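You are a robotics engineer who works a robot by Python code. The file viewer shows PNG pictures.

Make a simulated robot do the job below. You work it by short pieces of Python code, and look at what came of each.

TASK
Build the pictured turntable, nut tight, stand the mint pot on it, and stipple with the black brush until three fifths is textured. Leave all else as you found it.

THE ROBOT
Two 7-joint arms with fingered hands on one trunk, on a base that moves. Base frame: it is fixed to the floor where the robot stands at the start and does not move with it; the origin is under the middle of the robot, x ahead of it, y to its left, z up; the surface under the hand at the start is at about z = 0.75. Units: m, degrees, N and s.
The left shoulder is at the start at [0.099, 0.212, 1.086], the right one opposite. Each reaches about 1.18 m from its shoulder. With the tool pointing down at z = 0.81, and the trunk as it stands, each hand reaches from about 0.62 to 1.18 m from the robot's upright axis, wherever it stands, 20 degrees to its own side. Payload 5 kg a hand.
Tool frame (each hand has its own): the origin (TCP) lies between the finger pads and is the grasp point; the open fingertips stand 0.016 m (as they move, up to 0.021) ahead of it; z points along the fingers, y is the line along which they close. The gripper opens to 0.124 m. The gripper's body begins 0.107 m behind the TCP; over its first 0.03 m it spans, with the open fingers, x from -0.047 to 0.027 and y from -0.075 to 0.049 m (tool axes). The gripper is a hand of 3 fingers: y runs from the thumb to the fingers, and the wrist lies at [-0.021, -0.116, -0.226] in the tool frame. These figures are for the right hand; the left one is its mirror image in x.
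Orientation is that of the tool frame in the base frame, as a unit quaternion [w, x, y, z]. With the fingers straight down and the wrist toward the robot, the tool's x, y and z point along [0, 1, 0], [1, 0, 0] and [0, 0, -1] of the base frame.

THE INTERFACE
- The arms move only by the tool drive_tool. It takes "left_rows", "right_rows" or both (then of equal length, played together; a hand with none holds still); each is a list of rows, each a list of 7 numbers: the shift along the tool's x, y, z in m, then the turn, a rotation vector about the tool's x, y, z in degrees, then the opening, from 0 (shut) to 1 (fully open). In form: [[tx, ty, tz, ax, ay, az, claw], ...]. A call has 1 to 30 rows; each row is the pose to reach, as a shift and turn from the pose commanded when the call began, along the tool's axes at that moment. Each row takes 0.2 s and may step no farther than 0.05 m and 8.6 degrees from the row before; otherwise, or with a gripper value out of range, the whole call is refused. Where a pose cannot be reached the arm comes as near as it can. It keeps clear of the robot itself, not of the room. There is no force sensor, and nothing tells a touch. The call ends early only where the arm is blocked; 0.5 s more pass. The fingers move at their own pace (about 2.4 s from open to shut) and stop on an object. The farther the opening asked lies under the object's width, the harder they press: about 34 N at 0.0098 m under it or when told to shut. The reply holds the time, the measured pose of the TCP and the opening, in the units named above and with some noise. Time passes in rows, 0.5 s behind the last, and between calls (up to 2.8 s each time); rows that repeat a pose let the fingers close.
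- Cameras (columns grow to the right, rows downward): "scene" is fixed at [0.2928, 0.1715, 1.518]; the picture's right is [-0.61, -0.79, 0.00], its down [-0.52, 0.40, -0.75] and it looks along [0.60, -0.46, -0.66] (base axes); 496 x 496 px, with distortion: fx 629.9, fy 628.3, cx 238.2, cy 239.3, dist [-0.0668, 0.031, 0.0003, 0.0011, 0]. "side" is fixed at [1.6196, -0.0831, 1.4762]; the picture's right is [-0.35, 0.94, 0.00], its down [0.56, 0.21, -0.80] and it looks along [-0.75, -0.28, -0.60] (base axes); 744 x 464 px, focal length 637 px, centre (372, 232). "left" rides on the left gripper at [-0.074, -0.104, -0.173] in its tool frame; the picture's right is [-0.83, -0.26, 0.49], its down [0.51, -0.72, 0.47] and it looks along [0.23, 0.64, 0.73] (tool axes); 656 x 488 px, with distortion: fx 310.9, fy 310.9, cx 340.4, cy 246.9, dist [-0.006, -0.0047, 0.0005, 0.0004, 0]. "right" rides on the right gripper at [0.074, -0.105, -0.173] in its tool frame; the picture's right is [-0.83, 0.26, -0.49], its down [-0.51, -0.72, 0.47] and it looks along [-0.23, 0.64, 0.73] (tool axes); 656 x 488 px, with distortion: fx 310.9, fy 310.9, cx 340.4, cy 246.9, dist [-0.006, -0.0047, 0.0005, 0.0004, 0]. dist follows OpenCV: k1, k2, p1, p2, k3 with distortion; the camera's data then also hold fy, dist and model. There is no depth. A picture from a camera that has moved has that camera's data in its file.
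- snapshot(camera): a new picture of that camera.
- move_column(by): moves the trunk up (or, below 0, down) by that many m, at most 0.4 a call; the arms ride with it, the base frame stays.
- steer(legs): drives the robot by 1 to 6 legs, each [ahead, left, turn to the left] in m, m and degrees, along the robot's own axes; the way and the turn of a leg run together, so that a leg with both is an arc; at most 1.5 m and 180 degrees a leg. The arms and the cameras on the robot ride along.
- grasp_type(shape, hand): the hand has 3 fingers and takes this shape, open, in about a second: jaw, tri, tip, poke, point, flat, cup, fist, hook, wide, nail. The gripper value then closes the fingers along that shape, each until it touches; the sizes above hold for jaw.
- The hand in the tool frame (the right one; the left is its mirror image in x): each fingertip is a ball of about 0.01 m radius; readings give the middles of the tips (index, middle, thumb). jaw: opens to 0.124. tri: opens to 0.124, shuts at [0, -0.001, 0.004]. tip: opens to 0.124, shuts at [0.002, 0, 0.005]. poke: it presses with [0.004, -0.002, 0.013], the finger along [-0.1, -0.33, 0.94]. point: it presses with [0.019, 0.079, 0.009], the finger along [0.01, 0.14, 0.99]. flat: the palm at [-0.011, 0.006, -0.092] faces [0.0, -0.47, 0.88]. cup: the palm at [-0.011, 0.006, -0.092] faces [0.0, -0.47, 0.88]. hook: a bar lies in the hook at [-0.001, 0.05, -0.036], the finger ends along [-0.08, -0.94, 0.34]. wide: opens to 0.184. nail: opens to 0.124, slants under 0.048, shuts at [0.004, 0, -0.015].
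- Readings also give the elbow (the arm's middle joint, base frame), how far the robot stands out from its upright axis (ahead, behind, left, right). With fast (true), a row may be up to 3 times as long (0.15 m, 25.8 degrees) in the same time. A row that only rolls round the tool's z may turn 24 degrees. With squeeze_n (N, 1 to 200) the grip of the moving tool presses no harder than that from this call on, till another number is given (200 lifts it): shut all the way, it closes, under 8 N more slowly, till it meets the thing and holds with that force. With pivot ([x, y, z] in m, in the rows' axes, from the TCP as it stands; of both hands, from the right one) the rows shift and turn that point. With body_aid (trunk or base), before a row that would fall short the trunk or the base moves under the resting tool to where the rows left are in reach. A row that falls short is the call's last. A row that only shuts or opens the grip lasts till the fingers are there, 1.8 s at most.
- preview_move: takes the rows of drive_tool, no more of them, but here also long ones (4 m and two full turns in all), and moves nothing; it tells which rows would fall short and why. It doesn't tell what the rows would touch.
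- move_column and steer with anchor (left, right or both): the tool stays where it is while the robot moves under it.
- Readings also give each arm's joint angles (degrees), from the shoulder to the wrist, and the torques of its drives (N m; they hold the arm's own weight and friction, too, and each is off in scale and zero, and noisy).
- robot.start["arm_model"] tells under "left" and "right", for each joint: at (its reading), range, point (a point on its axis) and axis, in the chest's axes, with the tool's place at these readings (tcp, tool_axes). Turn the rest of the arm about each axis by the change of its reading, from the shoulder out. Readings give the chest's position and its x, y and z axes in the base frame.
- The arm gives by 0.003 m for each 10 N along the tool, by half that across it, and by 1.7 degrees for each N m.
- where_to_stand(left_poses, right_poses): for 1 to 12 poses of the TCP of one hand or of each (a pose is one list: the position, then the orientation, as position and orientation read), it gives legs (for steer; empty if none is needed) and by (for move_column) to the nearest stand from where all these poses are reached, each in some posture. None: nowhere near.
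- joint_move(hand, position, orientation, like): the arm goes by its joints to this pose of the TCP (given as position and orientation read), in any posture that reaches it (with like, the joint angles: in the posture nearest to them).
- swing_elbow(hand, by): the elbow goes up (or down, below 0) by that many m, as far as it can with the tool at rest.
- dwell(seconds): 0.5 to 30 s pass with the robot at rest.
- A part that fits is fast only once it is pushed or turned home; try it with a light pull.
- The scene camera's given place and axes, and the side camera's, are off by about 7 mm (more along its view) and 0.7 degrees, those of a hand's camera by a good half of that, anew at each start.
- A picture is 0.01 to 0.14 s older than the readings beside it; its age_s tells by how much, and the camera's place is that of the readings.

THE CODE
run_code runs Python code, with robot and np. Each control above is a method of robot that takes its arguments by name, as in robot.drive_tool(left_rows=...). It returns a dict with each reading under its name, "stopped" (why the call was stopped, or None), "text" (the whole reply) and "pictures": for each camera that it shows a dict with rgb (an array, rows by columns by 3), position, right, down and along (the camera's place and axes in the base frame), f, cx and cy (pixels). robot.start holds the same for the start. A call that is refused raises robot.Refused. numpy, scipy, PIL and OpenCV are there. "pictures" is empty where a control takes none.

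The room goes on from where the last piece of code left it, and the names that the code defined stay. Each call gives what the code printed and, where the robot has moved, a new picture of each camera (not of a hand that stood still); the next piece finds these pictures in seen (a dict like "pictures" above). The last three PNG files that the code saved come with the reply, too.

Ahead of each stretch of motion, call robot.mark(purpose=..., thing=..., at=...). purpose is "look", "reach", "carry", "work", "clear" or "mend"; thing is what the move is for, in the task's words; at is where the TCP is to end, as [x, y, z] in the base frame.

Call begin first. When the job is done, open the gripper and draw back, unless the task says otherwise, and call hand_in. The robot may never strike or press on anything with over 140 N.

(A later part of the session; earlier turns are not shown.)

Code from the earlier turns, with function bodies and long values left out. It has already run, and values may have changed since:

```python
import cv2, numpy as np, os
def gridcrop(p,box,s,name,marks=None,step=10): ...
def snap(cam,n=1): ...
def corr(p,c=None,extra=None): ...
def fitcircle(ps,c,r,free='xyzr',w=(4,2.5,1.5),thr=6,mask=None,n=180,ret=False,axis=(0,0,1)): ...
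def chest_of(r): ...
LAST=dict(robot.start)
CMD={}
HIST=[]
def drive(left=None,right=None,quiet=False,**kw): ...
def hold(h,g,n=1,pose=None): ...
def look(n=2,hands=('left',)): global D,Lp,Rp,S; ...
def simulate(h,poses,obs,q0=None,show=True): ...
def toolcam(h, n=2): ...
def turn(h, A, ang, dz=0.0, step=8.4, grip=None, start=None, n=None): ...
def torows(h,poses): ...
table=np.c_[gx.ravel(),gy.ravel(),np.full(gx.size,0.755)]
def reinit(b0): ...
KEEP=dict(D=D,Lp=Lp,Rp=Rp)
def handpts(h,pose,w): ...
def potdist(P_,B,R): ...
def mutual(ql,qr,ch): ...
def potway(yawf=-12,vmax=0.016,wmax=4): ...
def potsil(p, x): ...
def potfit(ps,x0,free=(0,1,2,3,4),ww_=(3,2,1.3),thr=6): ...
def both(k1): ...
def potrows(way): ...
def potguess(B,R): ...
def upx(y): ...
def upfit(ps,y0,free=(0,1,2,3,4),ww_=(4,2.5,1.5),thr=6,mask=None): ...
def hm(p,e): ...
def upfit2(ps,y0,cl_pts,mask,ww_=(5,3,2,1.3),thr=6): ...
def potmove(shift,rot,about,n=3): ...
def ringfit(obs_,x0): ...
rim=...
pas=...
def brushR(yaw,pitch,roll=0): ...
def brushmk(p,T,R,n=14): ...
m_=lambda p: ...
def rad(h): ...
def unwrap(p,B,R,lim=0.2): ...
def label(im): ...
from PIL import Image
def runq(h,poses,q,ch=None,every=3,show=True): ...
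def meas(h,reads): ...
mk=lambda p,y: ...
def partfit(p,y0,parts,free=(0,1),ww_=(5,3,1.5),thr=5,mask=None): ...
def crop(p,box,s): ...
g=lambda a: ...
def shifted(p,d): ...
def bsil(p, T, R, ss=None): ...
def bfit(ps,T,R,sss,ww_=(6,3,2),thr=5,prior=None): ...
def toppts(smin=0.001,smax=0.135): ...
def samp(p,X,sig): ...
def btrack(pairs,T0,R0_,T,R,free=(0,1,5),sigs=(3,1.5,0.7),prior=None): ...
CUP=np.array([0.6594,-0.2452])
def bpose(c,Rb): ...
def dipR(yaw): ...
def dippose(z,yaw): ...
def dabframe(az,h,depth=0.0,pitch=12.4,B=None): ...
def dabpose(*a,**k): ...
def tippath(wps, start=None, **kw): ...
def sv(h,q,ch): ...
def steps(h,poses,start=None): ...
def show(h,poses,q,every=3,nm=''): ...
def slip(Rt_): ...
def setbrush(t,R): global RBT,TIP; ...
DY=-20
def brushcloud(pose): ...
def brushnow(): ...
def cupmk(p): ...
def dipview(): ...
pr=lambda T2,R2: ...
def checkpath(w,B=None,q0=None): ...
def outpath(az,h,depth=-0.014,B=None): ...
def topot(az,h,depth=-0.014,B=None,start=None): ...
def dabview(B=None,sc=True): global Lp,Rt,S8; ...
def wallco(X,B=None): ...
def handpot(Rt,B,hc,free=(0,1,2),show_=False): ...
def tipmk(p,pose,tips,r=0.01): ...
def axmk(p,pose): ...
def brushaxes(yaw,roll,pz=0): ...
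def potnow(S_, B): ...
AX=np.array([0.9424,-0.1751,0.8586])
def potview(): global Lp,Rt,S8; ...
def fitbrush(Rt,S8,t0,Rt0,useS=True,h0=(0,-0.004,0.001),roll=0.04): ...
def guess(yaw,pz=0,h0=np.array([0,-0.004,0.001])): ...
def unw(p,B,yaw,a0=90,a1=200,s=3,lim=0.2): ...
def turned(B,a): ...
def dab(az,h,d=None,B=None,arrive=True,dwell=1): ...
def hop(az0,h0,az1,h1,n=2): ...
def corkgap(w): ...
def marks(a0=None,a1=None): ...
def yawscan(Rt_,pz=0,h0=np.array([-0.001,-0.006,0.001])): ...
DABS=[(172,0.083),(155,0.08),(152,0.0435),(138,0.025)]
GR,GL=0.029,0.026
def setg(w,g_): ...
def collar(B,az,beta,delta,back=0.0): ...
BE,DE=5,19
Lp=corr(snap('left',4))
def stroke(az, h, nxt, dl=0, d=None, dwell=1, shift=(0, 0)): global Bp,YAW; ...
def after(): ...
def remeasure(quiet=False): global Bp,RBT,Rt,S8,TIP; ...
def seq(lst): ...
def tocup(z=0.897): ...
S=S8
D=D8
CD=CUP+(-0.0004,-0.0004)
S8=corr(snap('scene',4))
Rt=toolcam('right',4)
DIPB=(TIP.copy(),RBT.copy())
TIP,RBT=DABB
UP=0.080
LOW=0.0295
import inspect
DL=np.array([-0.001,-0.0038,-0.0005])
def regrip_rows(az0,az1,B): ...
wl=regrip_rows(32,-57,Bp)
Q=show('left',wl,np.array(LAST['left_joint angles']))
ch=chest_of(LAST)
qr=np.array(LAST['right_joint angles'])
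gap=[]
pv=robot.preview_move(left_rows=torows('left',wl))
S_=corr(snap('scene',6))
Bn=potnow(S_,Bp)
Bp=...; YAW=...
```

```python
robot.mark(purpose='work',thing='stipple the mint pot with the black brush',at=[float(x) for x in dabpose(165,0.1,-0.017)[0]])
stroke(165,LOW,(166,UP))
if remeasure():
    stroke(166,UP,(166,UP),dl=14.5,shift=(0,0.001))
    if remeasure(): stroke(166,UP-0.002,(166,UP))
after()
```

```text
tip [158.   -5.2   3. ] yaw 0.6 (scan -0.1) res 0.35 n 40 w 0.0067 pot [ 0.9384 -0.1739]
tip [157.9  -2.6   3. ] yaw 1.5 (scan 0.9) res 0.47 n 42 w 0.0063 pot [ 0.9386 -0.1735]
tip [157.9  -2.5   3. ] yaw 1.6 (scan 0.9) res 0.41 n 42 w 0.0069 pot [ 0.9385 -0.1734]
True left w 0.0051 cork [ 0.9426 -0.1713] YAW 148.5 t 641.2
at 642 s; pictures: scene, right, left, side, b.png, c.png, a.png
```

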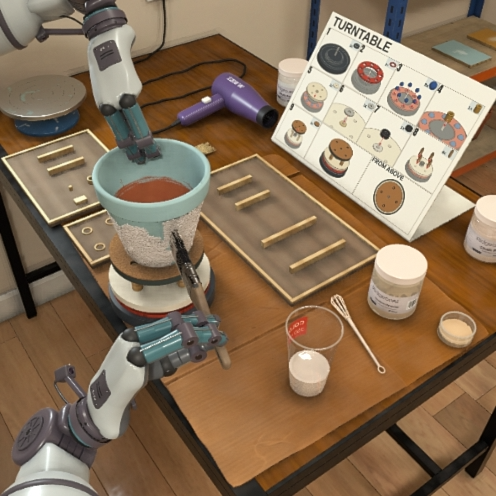

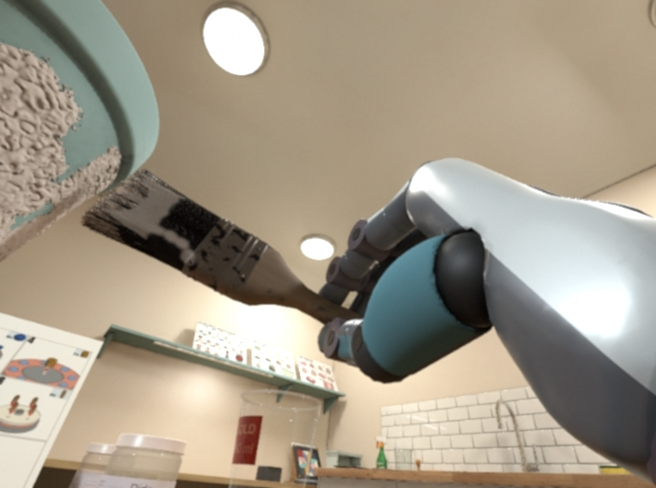

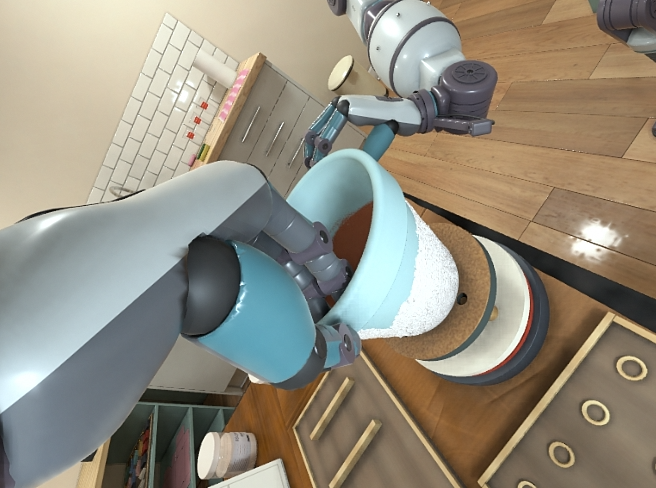

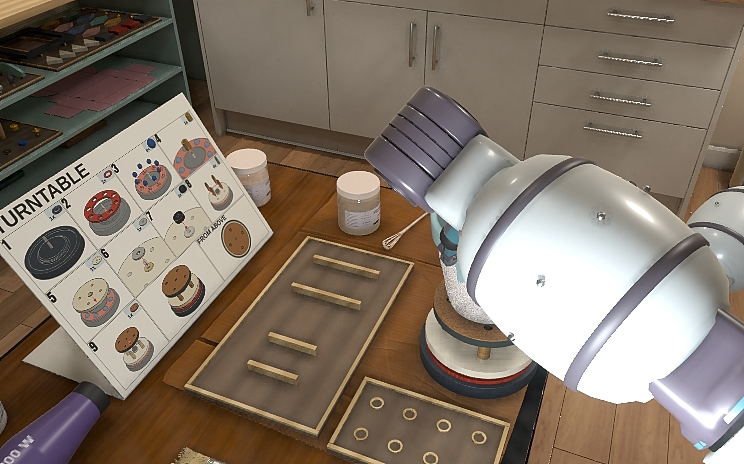

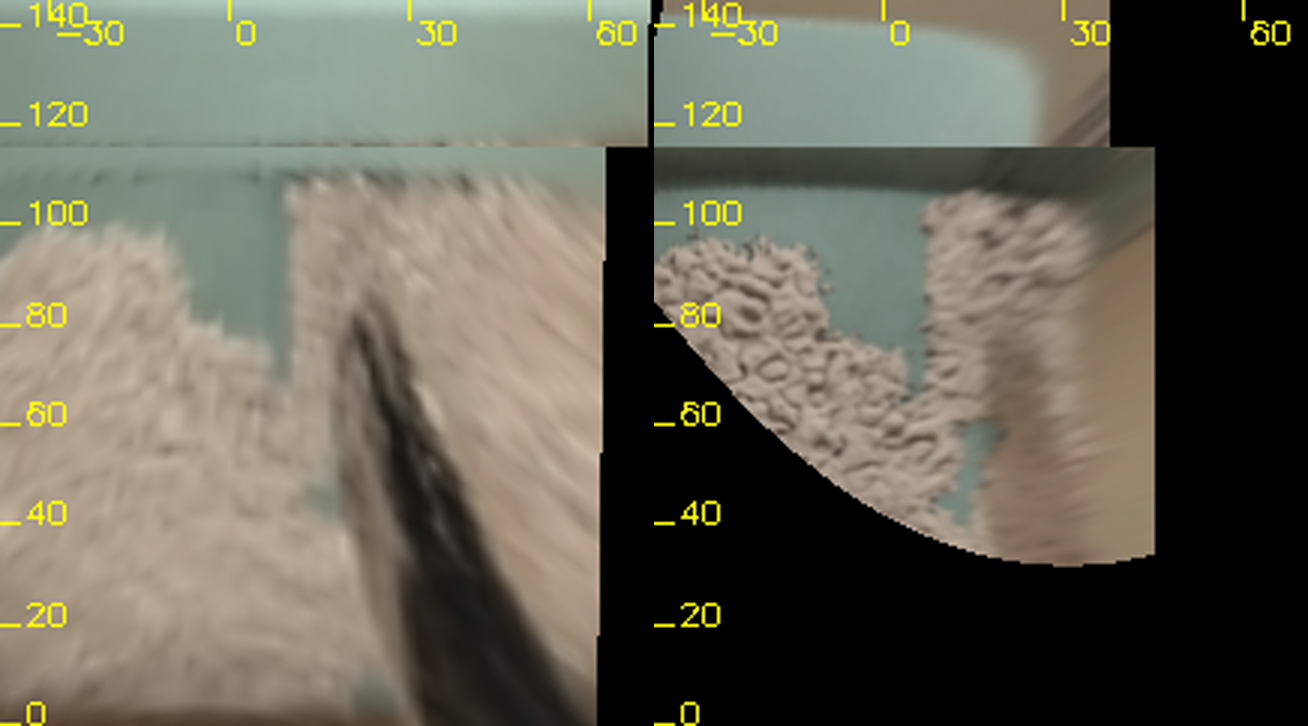

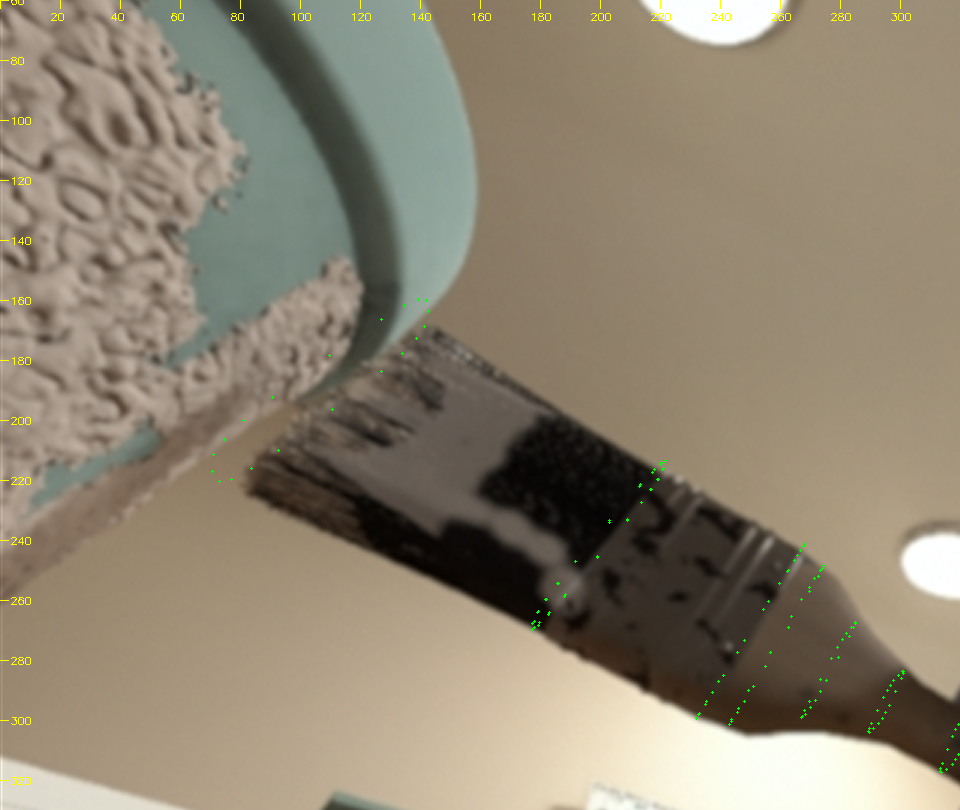

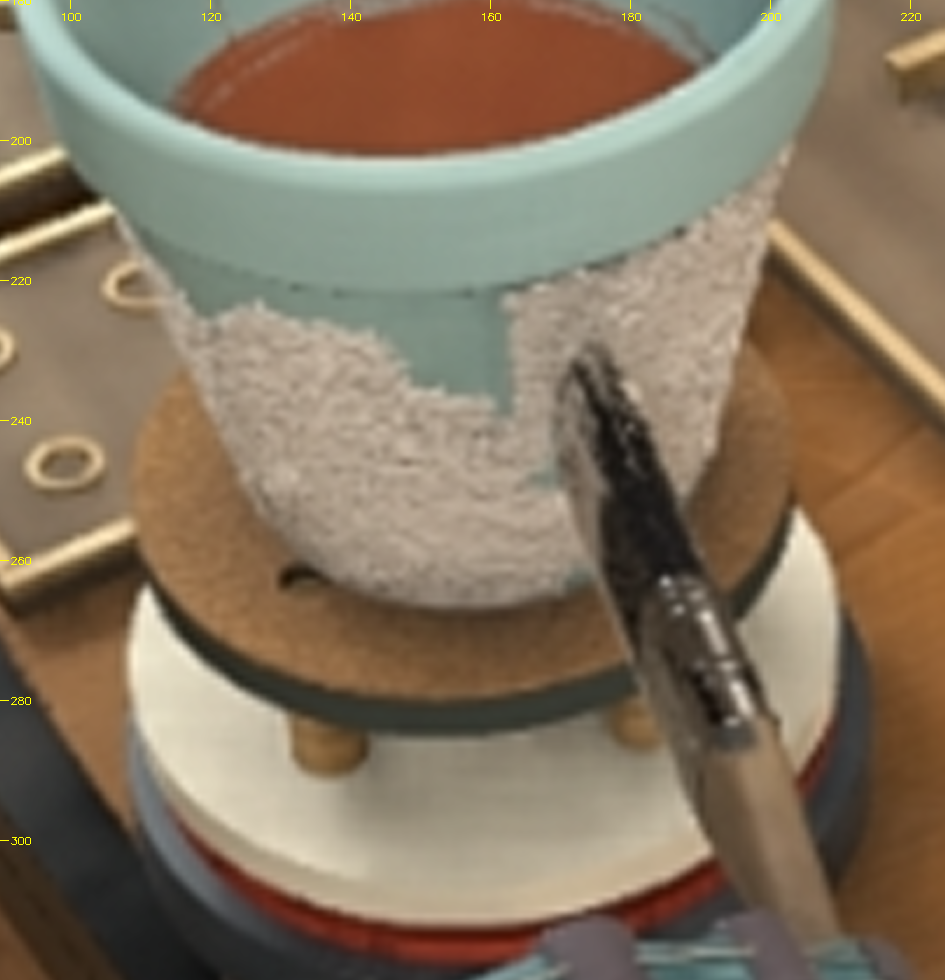

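```python
KEEP['S_148'],KEEP['R_148']=S8,Rt;B148=Bp.copy()
dl=14.5;B1=turned(Bp,dl)+(0,0.0,0);HD=0.098;AZ=166
w=setg(tippath([dabframe(AZ,HD,-0.015,B=B1)],n=3)+[dabpose(AZ,HD,x,B=B1)+(GR,) for x in(-0.011,-0.005,0.001)],GR)
o,Q=checkpath(w,B=B1)
wl=turn('left',AX,dl,n=3);simulate('left',wl,{'table':table})
robot.mark(purpose='work',thing='stipple the mint pot with the black brush',at=[float(x) for x in w[-1][0]])
r=drive(left=setg(wl,GL),right=w,squeeze_n=30);YAW+=dl;Bp=B1
S_=corr(snap('scene',6));Rt_=toolcam(corr(snap('right',4)),*CMD['right']) if False else corr(snap('right',4))
print(potnow(S_,Bp),Bp,fitcircle([S_],AX,0.074,'xy')[0][:2].round(4),LAST['right_joint torques'] if 'right_joint torques' in LAST else [k for k in LAST])
Image.fromarray(np.hstack([np.array(Image.fromarray(x['rgb'][60:330,0:400]).resize((800,540),Image.BICUBIC)) for x in(KEEP['R_148'],Rt_)])).save('c.png')
gridcrop(S_,(90,170,225,320),6,'a.png',None,step=20)
```

```text
n 6 sv min 0.172 dqmax 1 margin 19 cam 0.44 table 0.078 end [ 56.  32. -77.  96.  92.  96. -64.] [0.4  0.3  0.93]
brush: cup pot turntable | hand: cup pot turntable | other arm
[0.098 0.001 0.06  0.083 0.133 0.123 0.239] [0 5 0 1 5 5 5] steps [0.01  0.023]
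left q [ 83.  46. -55.  88. -78.  70. 104.] err 0.0000 elbow [1.37 0.22 1.13] xmax 1.37 {'table': 0.218}
left: cmd [ 1.0161 -0.1888  0.9943] meas-cmd mm [-0.2  0.6 -0.5] rot [-0.   0.1  0.1] w 0.0051 elbow [1.37 0.22 1.13]
right: cmd [ 0.7185 -0.1182  0.9329] meas-cmd mm [0.6 2.1 0.5] rot [-0.  -0.4 -0.2] w 0.0068 elbow [0.4  0.3  0.93]
[ 0.9395 -0.1748  0.862 ] [ 0.9382 -0.1745  0.862 ] [ 0.9428 -0.1723] [32.08, 7.24, 13.25, 12.08, -1.74, 0.16, 0.16]
at 644 s; pictures: scene, right, left, side, c.png, a.png
```

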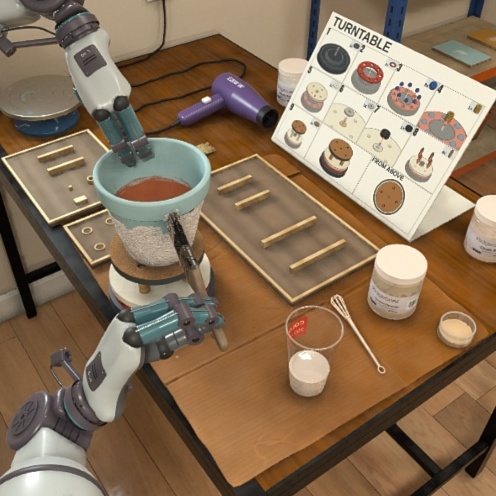

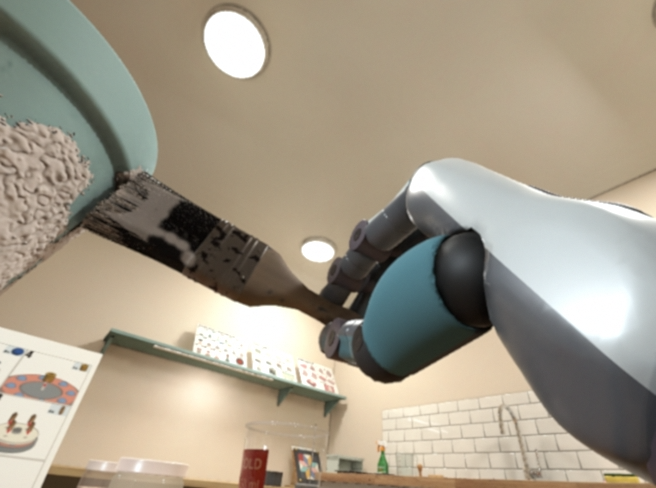

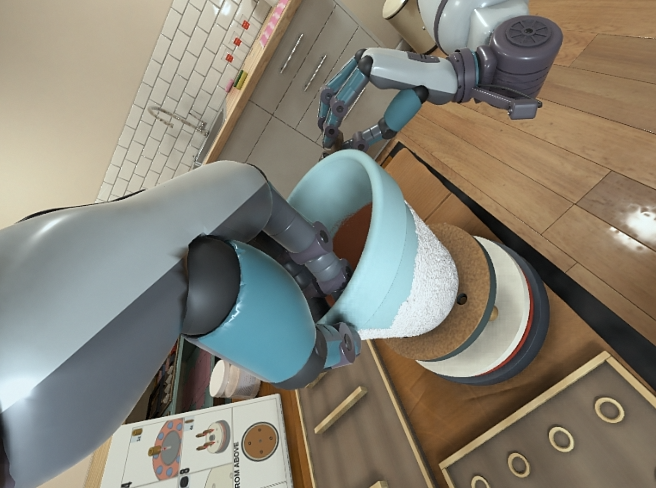

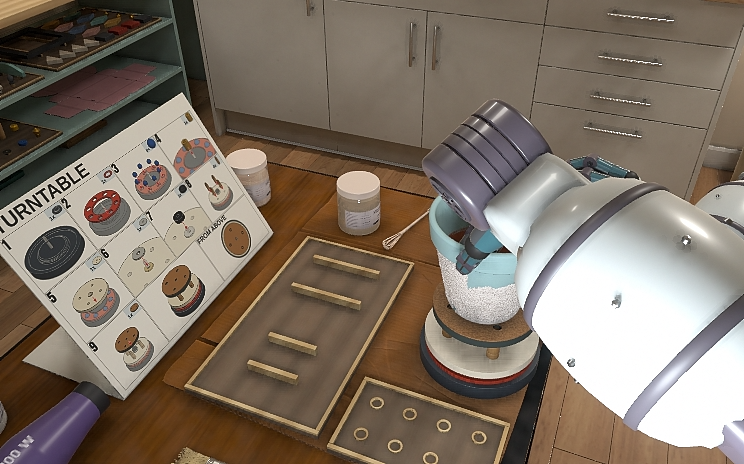

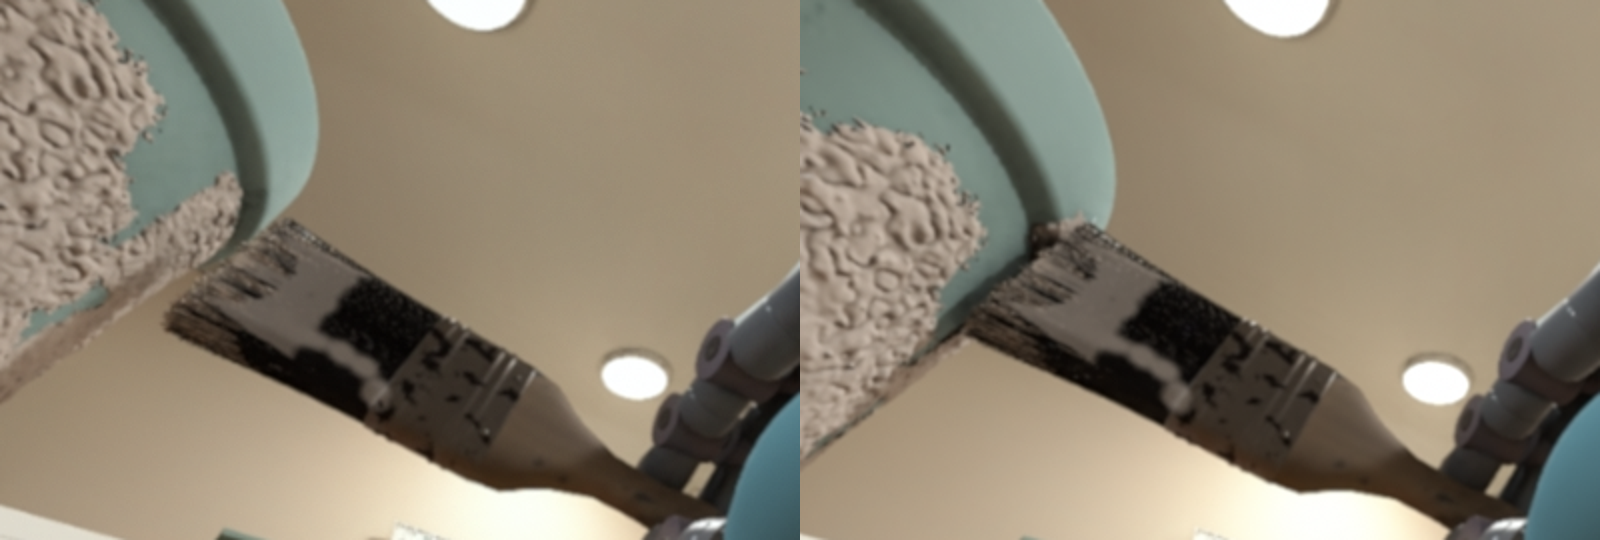

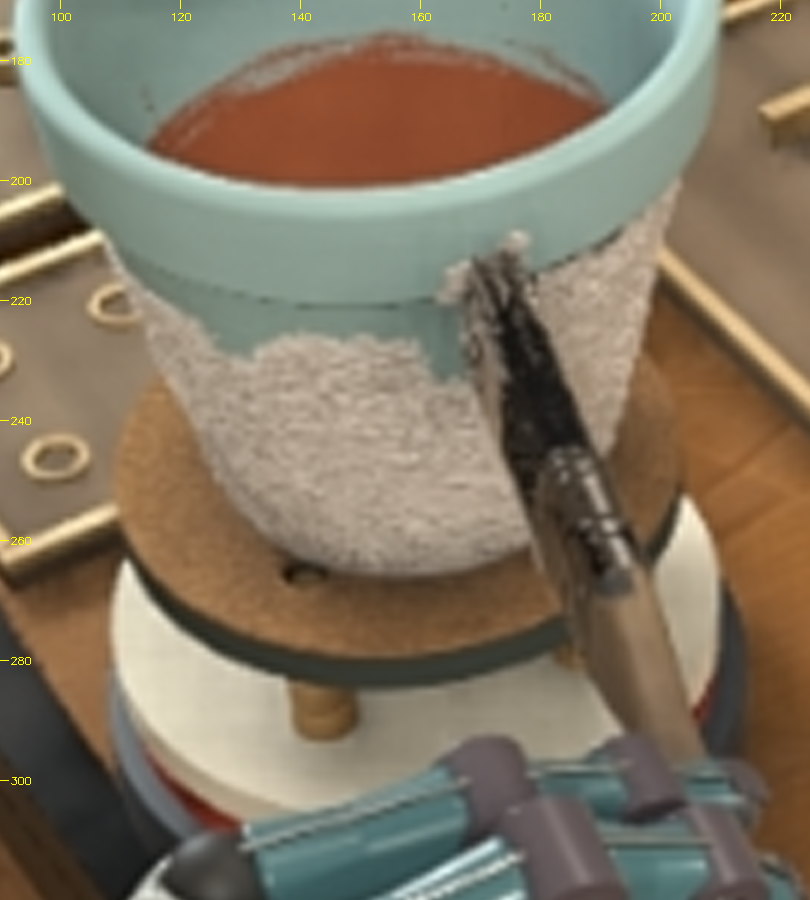

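```python
Rt1=Rt_;S1_=S_
r=drive(right=[dabpose(AZ,HD,0.005)+(GR,)],squeeze_n=30)
S_=corr(snap('scene',6));Rt_=corr(snap('right',4))
print(potnow(S_,Bp),Bp,fitcircle([S_],AX,0.074,'xy')[0][:2].round(4),LAST['right_joint torques'],LAST['left_width'])
Image.fromarray(np.hstack([np.array(Image.fromarray(x['rgb'][60:360,0:400]).resize((800,600),Image.BICUBIC)) for x in(Rt1,Rt_)])).save('c.png')
gridcrop(S_,(90,170,225,320),6,'a.png',None,step=20)
```

```text
right: cmd [ 0.7223 -0.1191  0.9337] meas-cmd mm [-2.8 -0.4 -0.9] rot [-0.1 -0.5 -0.2] w 0.0068 elbow [0.4  0.3  0.93]
[ 0.9408 -0.1756  0.862 ] [ 0.9382 -0.1745  0.862 ] [ 0.9439 -0.173 ] [32.19, 4.16, 12.7, 13.44, -2.17, -0.57, 0.39] 0.0048
at 644 s; pictures: scene, side, c.png, a.png
```

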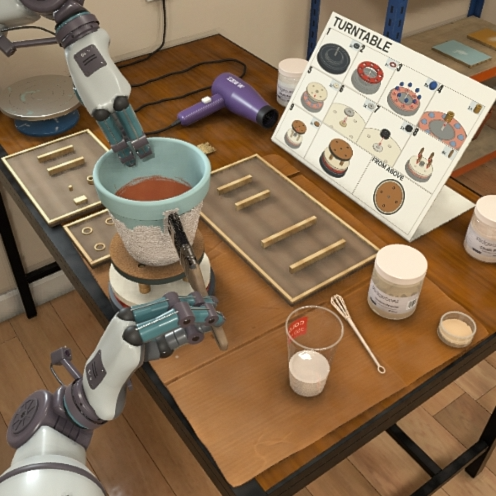

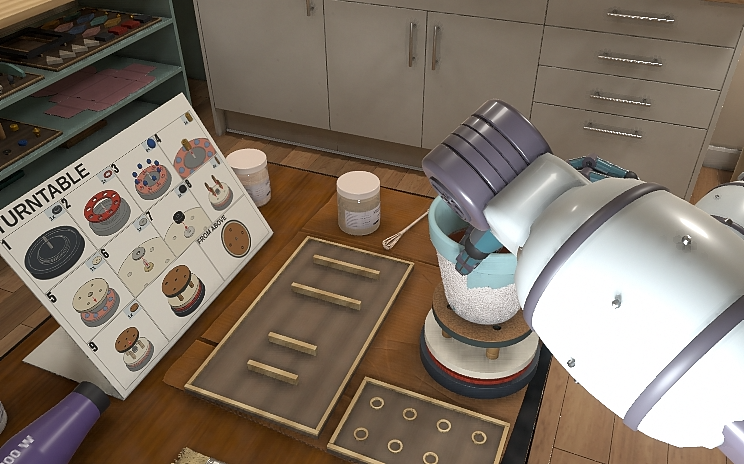

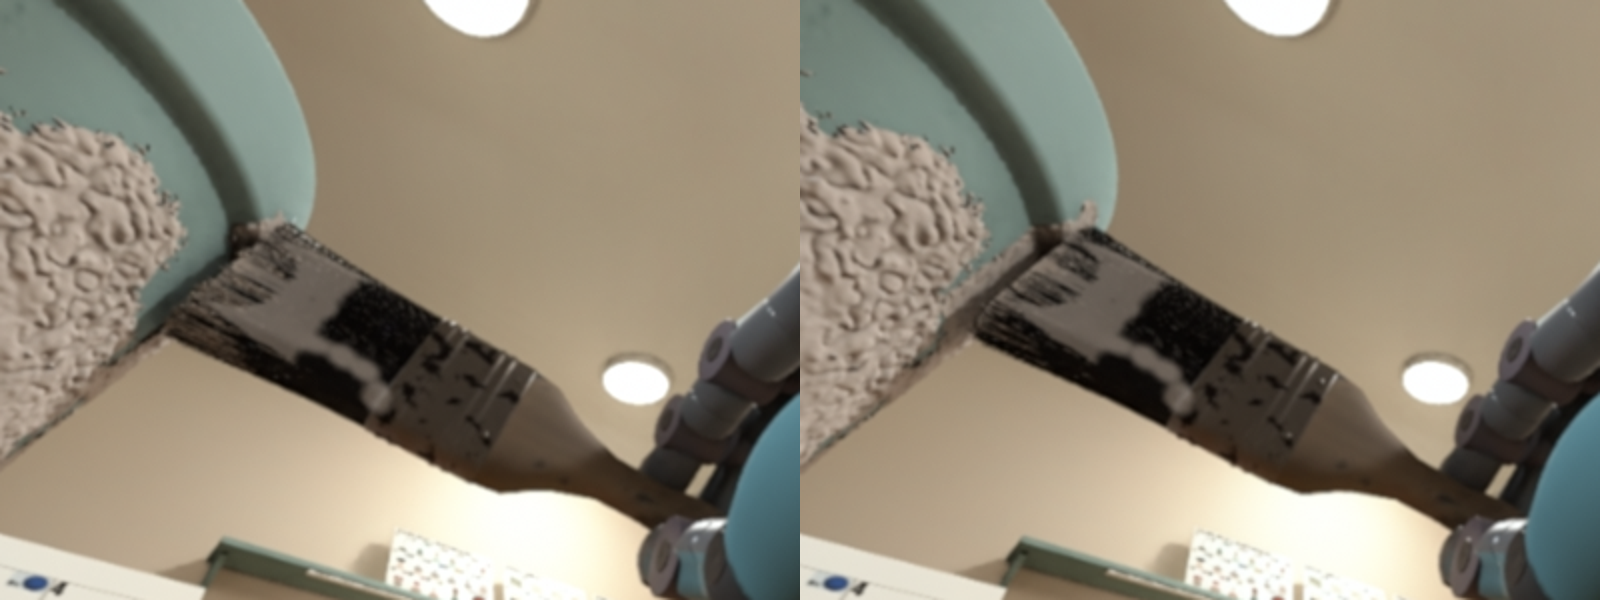

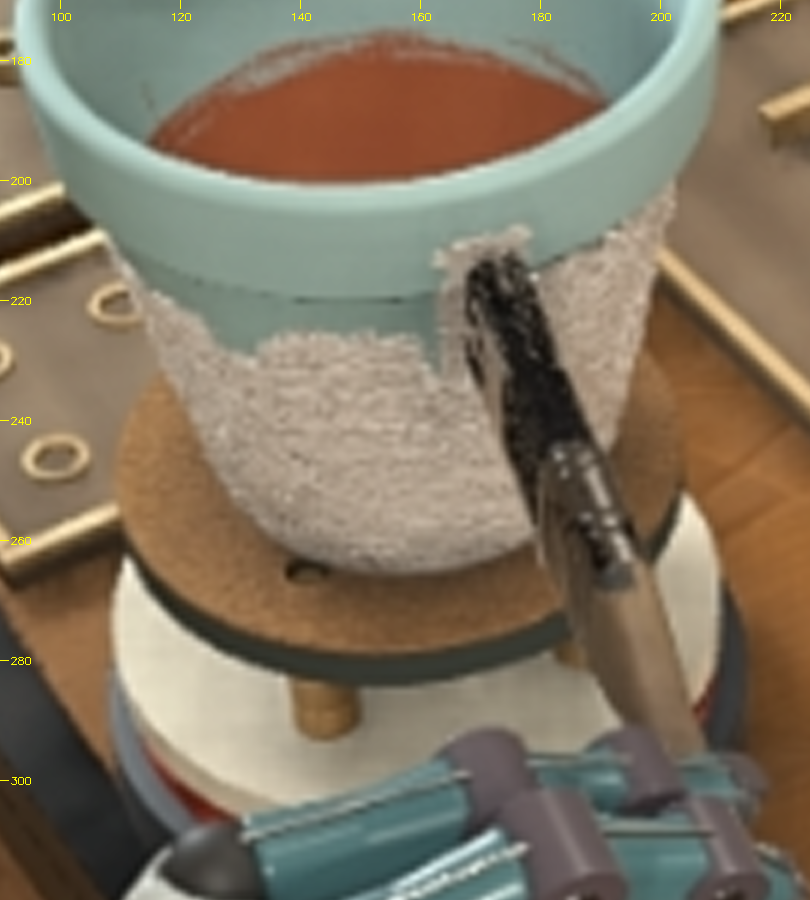

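```python
DABS.append((AZ-YAW,HD));DABB=(TIP.copy(),RBT.copy())
for i,(h,(p,R),r) in enumerate(HIST):
    if h=='right' and 590<r['t']<613: print(i,round(r['t'],1),(p+R@DIPB[0]).round(4),'w',r['right_width'],np.round(r['right_joint angles']),np.round(r['right_elbow'],2))
print(CUP,CD,DY,rim,pas)
w1=[dabpose(AZ,HD,x)+(GR,) for x in(-0.003,-0.012)]
keep=CMD['right'];CMD['right']=w1[-1][:2];TIP,RBT=DIPB
w2=tocup();CMD['right']=keep
w=w1+w2
o,Q=checkpath(w);print(np.array(Q).round()[::2]);print(o.round(3)[::2])
pv=robot.preview_move(right_rows=torows('right',w));print(pv['text'])
```

```text
242 591.5 [ 0.8689 -0.1586  0.8961] w 0.0066 [ 33.  19. -43.  86.  65.  70. -47.] [0.49 0.42 0.84]
243 593.9 [ 0.8595 -0.1549  0.9429] w 0.0068 [ 32.  20. -41.  94.  67.  68. -53.] [0.47 0.44 0.84]
244 597.7 [ 0.6594 -0.2452  0.897 ] w 0.0067 [  89.   53.  -86.  113.  155.   42. -172.] [0.26 0.24 1.16]
245 599.5 [ 0.659  -0.2456  0.77  ] w 0.0067 [  87.   49.  -98.  104.  136.   45. -154.] [0.28 0.23 1.13]
246 605.1 [ 0.8563 -0.1533  0.9439] w 0.0072 [ 59.  34. -82.  94.  94.  97. -58.] [0.38 0.29 0.95]
247 607.9 [ 0.8697 -0.1543  0.8962] w 0.0071 [ 57.  30. -83.  87.  93. 100. -55.] [0.41 0.29 0.93]
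249 611.5 [ 0.8698 -0.1535  0.8927] w 0.0069 [ 55.  29. -80.  87.  91.  99. -59.] [0.42 0.3  0.92]
[ 0.6594 -0.2452] [ 0.659  -0.2456] -20 [ 0.6594 -0.2451  0.8774  0.0375] [ 0.6595 -0.2453  0.7919  0.0289]
 n 18 sv min 0.103 dqmax 10 margin 4 cam 0.25 table 0.084 end [  95.   53.  -92.  113.  154.   43. -168.] [0.26 0.24 1.18]
brush: cup pot turntable | hand: cup pot turntable | other arm
[0.023 0.001 0.079 0.084 0.102 0.125 0.2  ] [17  0  2  1 17  0 17] steps [0.029 7.099]
[[  56.   32.  -77.   96.   92.   96.  -64.]
 [  56.   35.  -77.   99.   92.   95.  -65.]
 [  58.   45.  -79.  107.   94.   87.  -75.]
 [  62.   52.  -80.  112.   97.   78.  -86.]
 [  67.   56.  -80.  116.  103.   68.  -99.]
 [  73.   58.  -80.  118.  113.   58. -113.]
 [  79.   58.  -82.  119.  125.   50. -131.]
 [  87.   56.  -85.  117.  140.   45. -150.]
 [  94.   54.  -91.  114.  152.   43. -166.]]
[[0.101 0.001 0.08  0.086 0.137 0.125 0.241]
 [0.105 0.019 0.079 0.084 0.158 0.143 0.262]
 [0.108 0.053 0.095 0.096 0.187 0.191 0.273]
 [0.102 0.074 0.118 0.115 0.196 0.225 0.273]
 [0.084 0.09  0.14  0.135 0.192 0.248 0.273]
 [0.062 0.107 0.153 0.154 0.179 0.264 0.257]
 [0.048 0.128 0.162 0.17  0.159 0.264 0.233]
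 [0.044 0.155 0.177 0.18  0.136 0.255 0.212]
 [0.028 0.183 0.194 0.158 0.107 0.221 0.201]]
every row is in reach
right fingertips at the last pose, as now bent (base frame): [[0.672, -0.252, 1.044], [0.674, -0.252, 1.068], [0.647, -0.243, 1.057]]
at 644 s; pictures: scene, side
```

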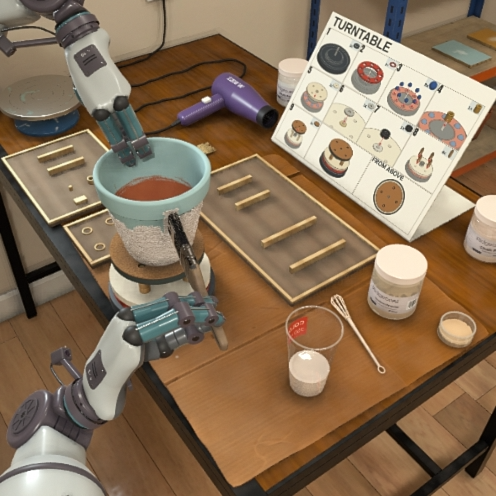

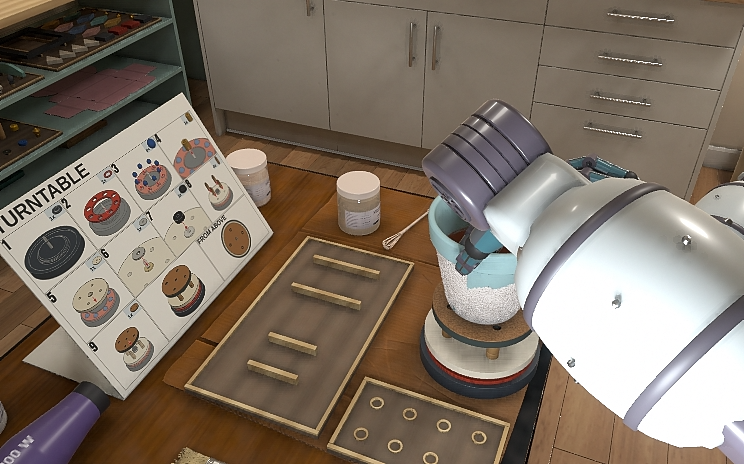

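```python
robot.mark(purpose='carry',thing='the black brush, to the paste cup',at=[float(x) for x in w[-1][0]])
r=drive(right=w,squeeze_n=30);print(LAST['right_joint angles'])
look(6,('left',));Rt=corr(snap('right',4))
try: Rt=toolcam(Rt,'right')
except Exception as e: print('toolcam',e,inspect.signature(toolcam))
Bp=potnow(S,Bp);print(Bp,fitcircle([S],AX,0.074,'xy')[0][:2].round(4))
KEEP['S_163'],KEEP['D_163'],KEEP['L_163']=S,D,Lp;B163=Bp.copy()
dipview()
Image.fromarray(unw(S,Bp,YAW,-70,55,s=4)).save('a.png')
```

```text
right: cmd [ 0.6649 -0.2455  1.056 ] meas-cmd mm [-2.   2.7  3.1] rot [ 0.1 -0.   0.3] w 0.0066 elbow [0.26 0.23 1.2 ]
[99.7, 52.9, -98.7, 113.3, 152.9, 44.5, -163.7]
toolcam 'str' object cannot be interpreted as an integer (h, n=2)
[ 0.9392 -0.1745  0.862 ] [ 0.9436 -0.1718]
at 649 s; pictures: scene, right, side, b.png, c.png, a.png
```

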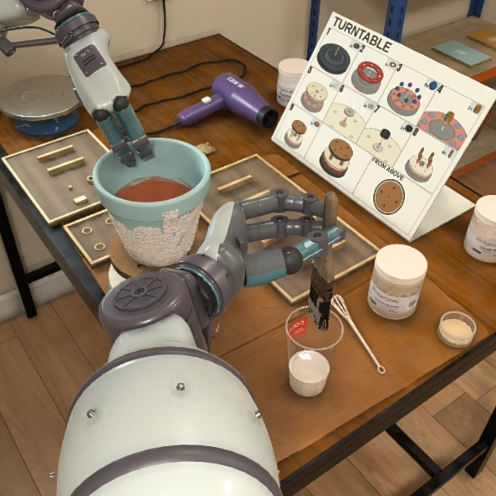

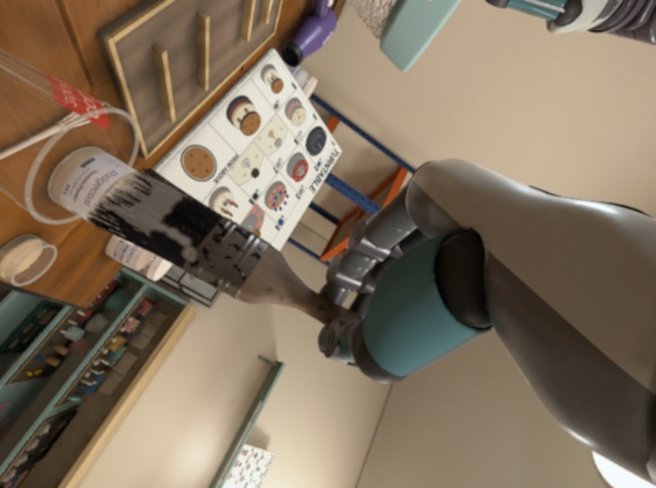

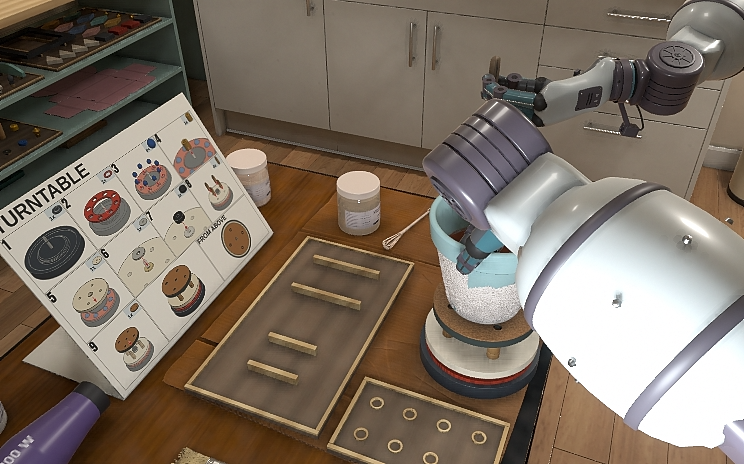

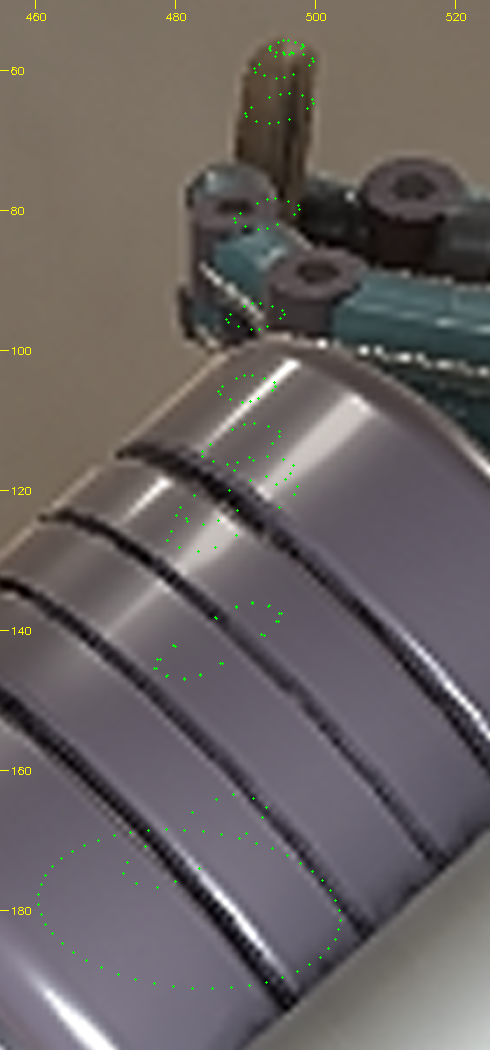

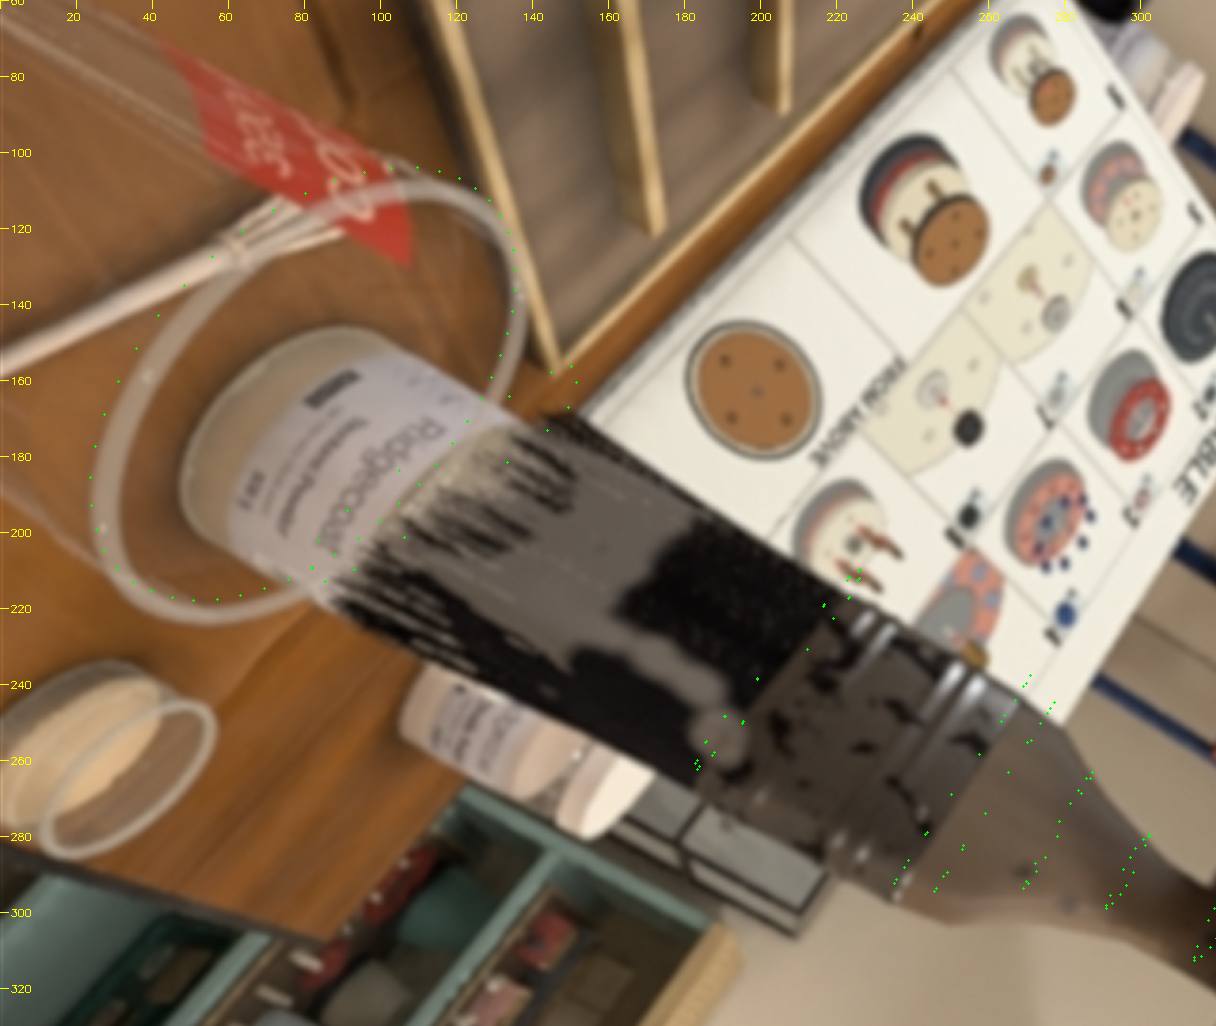

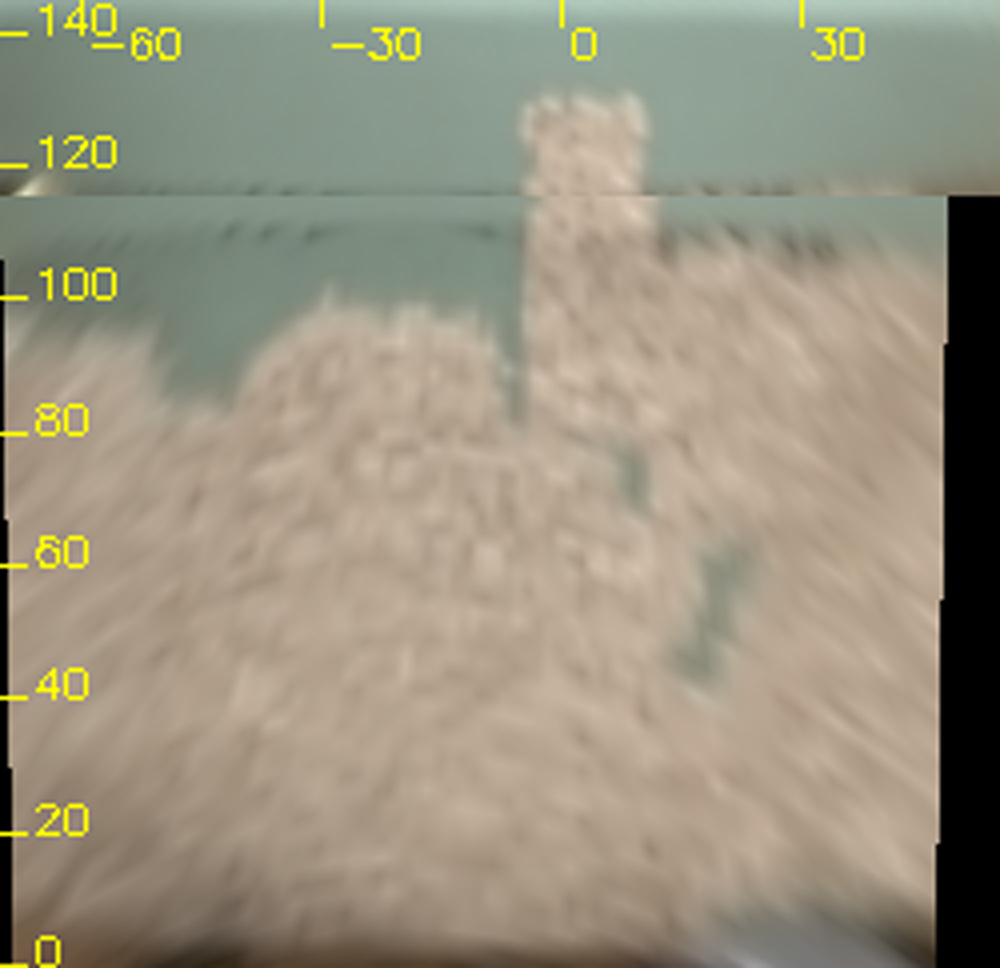

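```python
Rt=toolcam('right',4);dipview()
a=KEEP['Rt_dip0']['rgb'][60:360,0:400];b=Rt['rgb'][60:360,0:400]
Image.fromarray(np.hstack([cv2.resize(x,None,fx=2,fy=2,interpolation=cv2.INTER_CUBIC) for x in(a,b)])).save('b.png')
wd=setg([bpose(np.r_[CD,z],dipR(DY))+(GR,) for z in(0.885,0.862,0.835,0.81,0.79,0.778,0.772,0.770,0.770)],GR)
o,Q=checkpath(wd);print(np.array(Q).round()[::2])
```

```text
n 9 sv min 0.105 dqmax 4 margin 9 cam 0.23 table 0.084 end [  88.   48.  -99.  104.  137.   45. -153.] [0.28 0.23 1.14]
brush: cup pot turntable | hand: cup pot turntable | other arm
[0.002 0.188 0.187 0.03  0.095 0.124 0.199] [6 0 3 7 1 7 0] steps [0.027 0.   ]
[[  98.   52.  -99.  112.  151.   45. -163.]
 [  94.   51.  -99.  109.  145.   45. -159.]
 [  90.   49.  -99.  105.  139.   45. -155.]
 [  88.   49.  -99.  104.  137.   45. -153.]
 [  88.   48.  -99.  104.  137.   45. -153.]]
at 649 s; pictures: a.png, c.png, b.png
```

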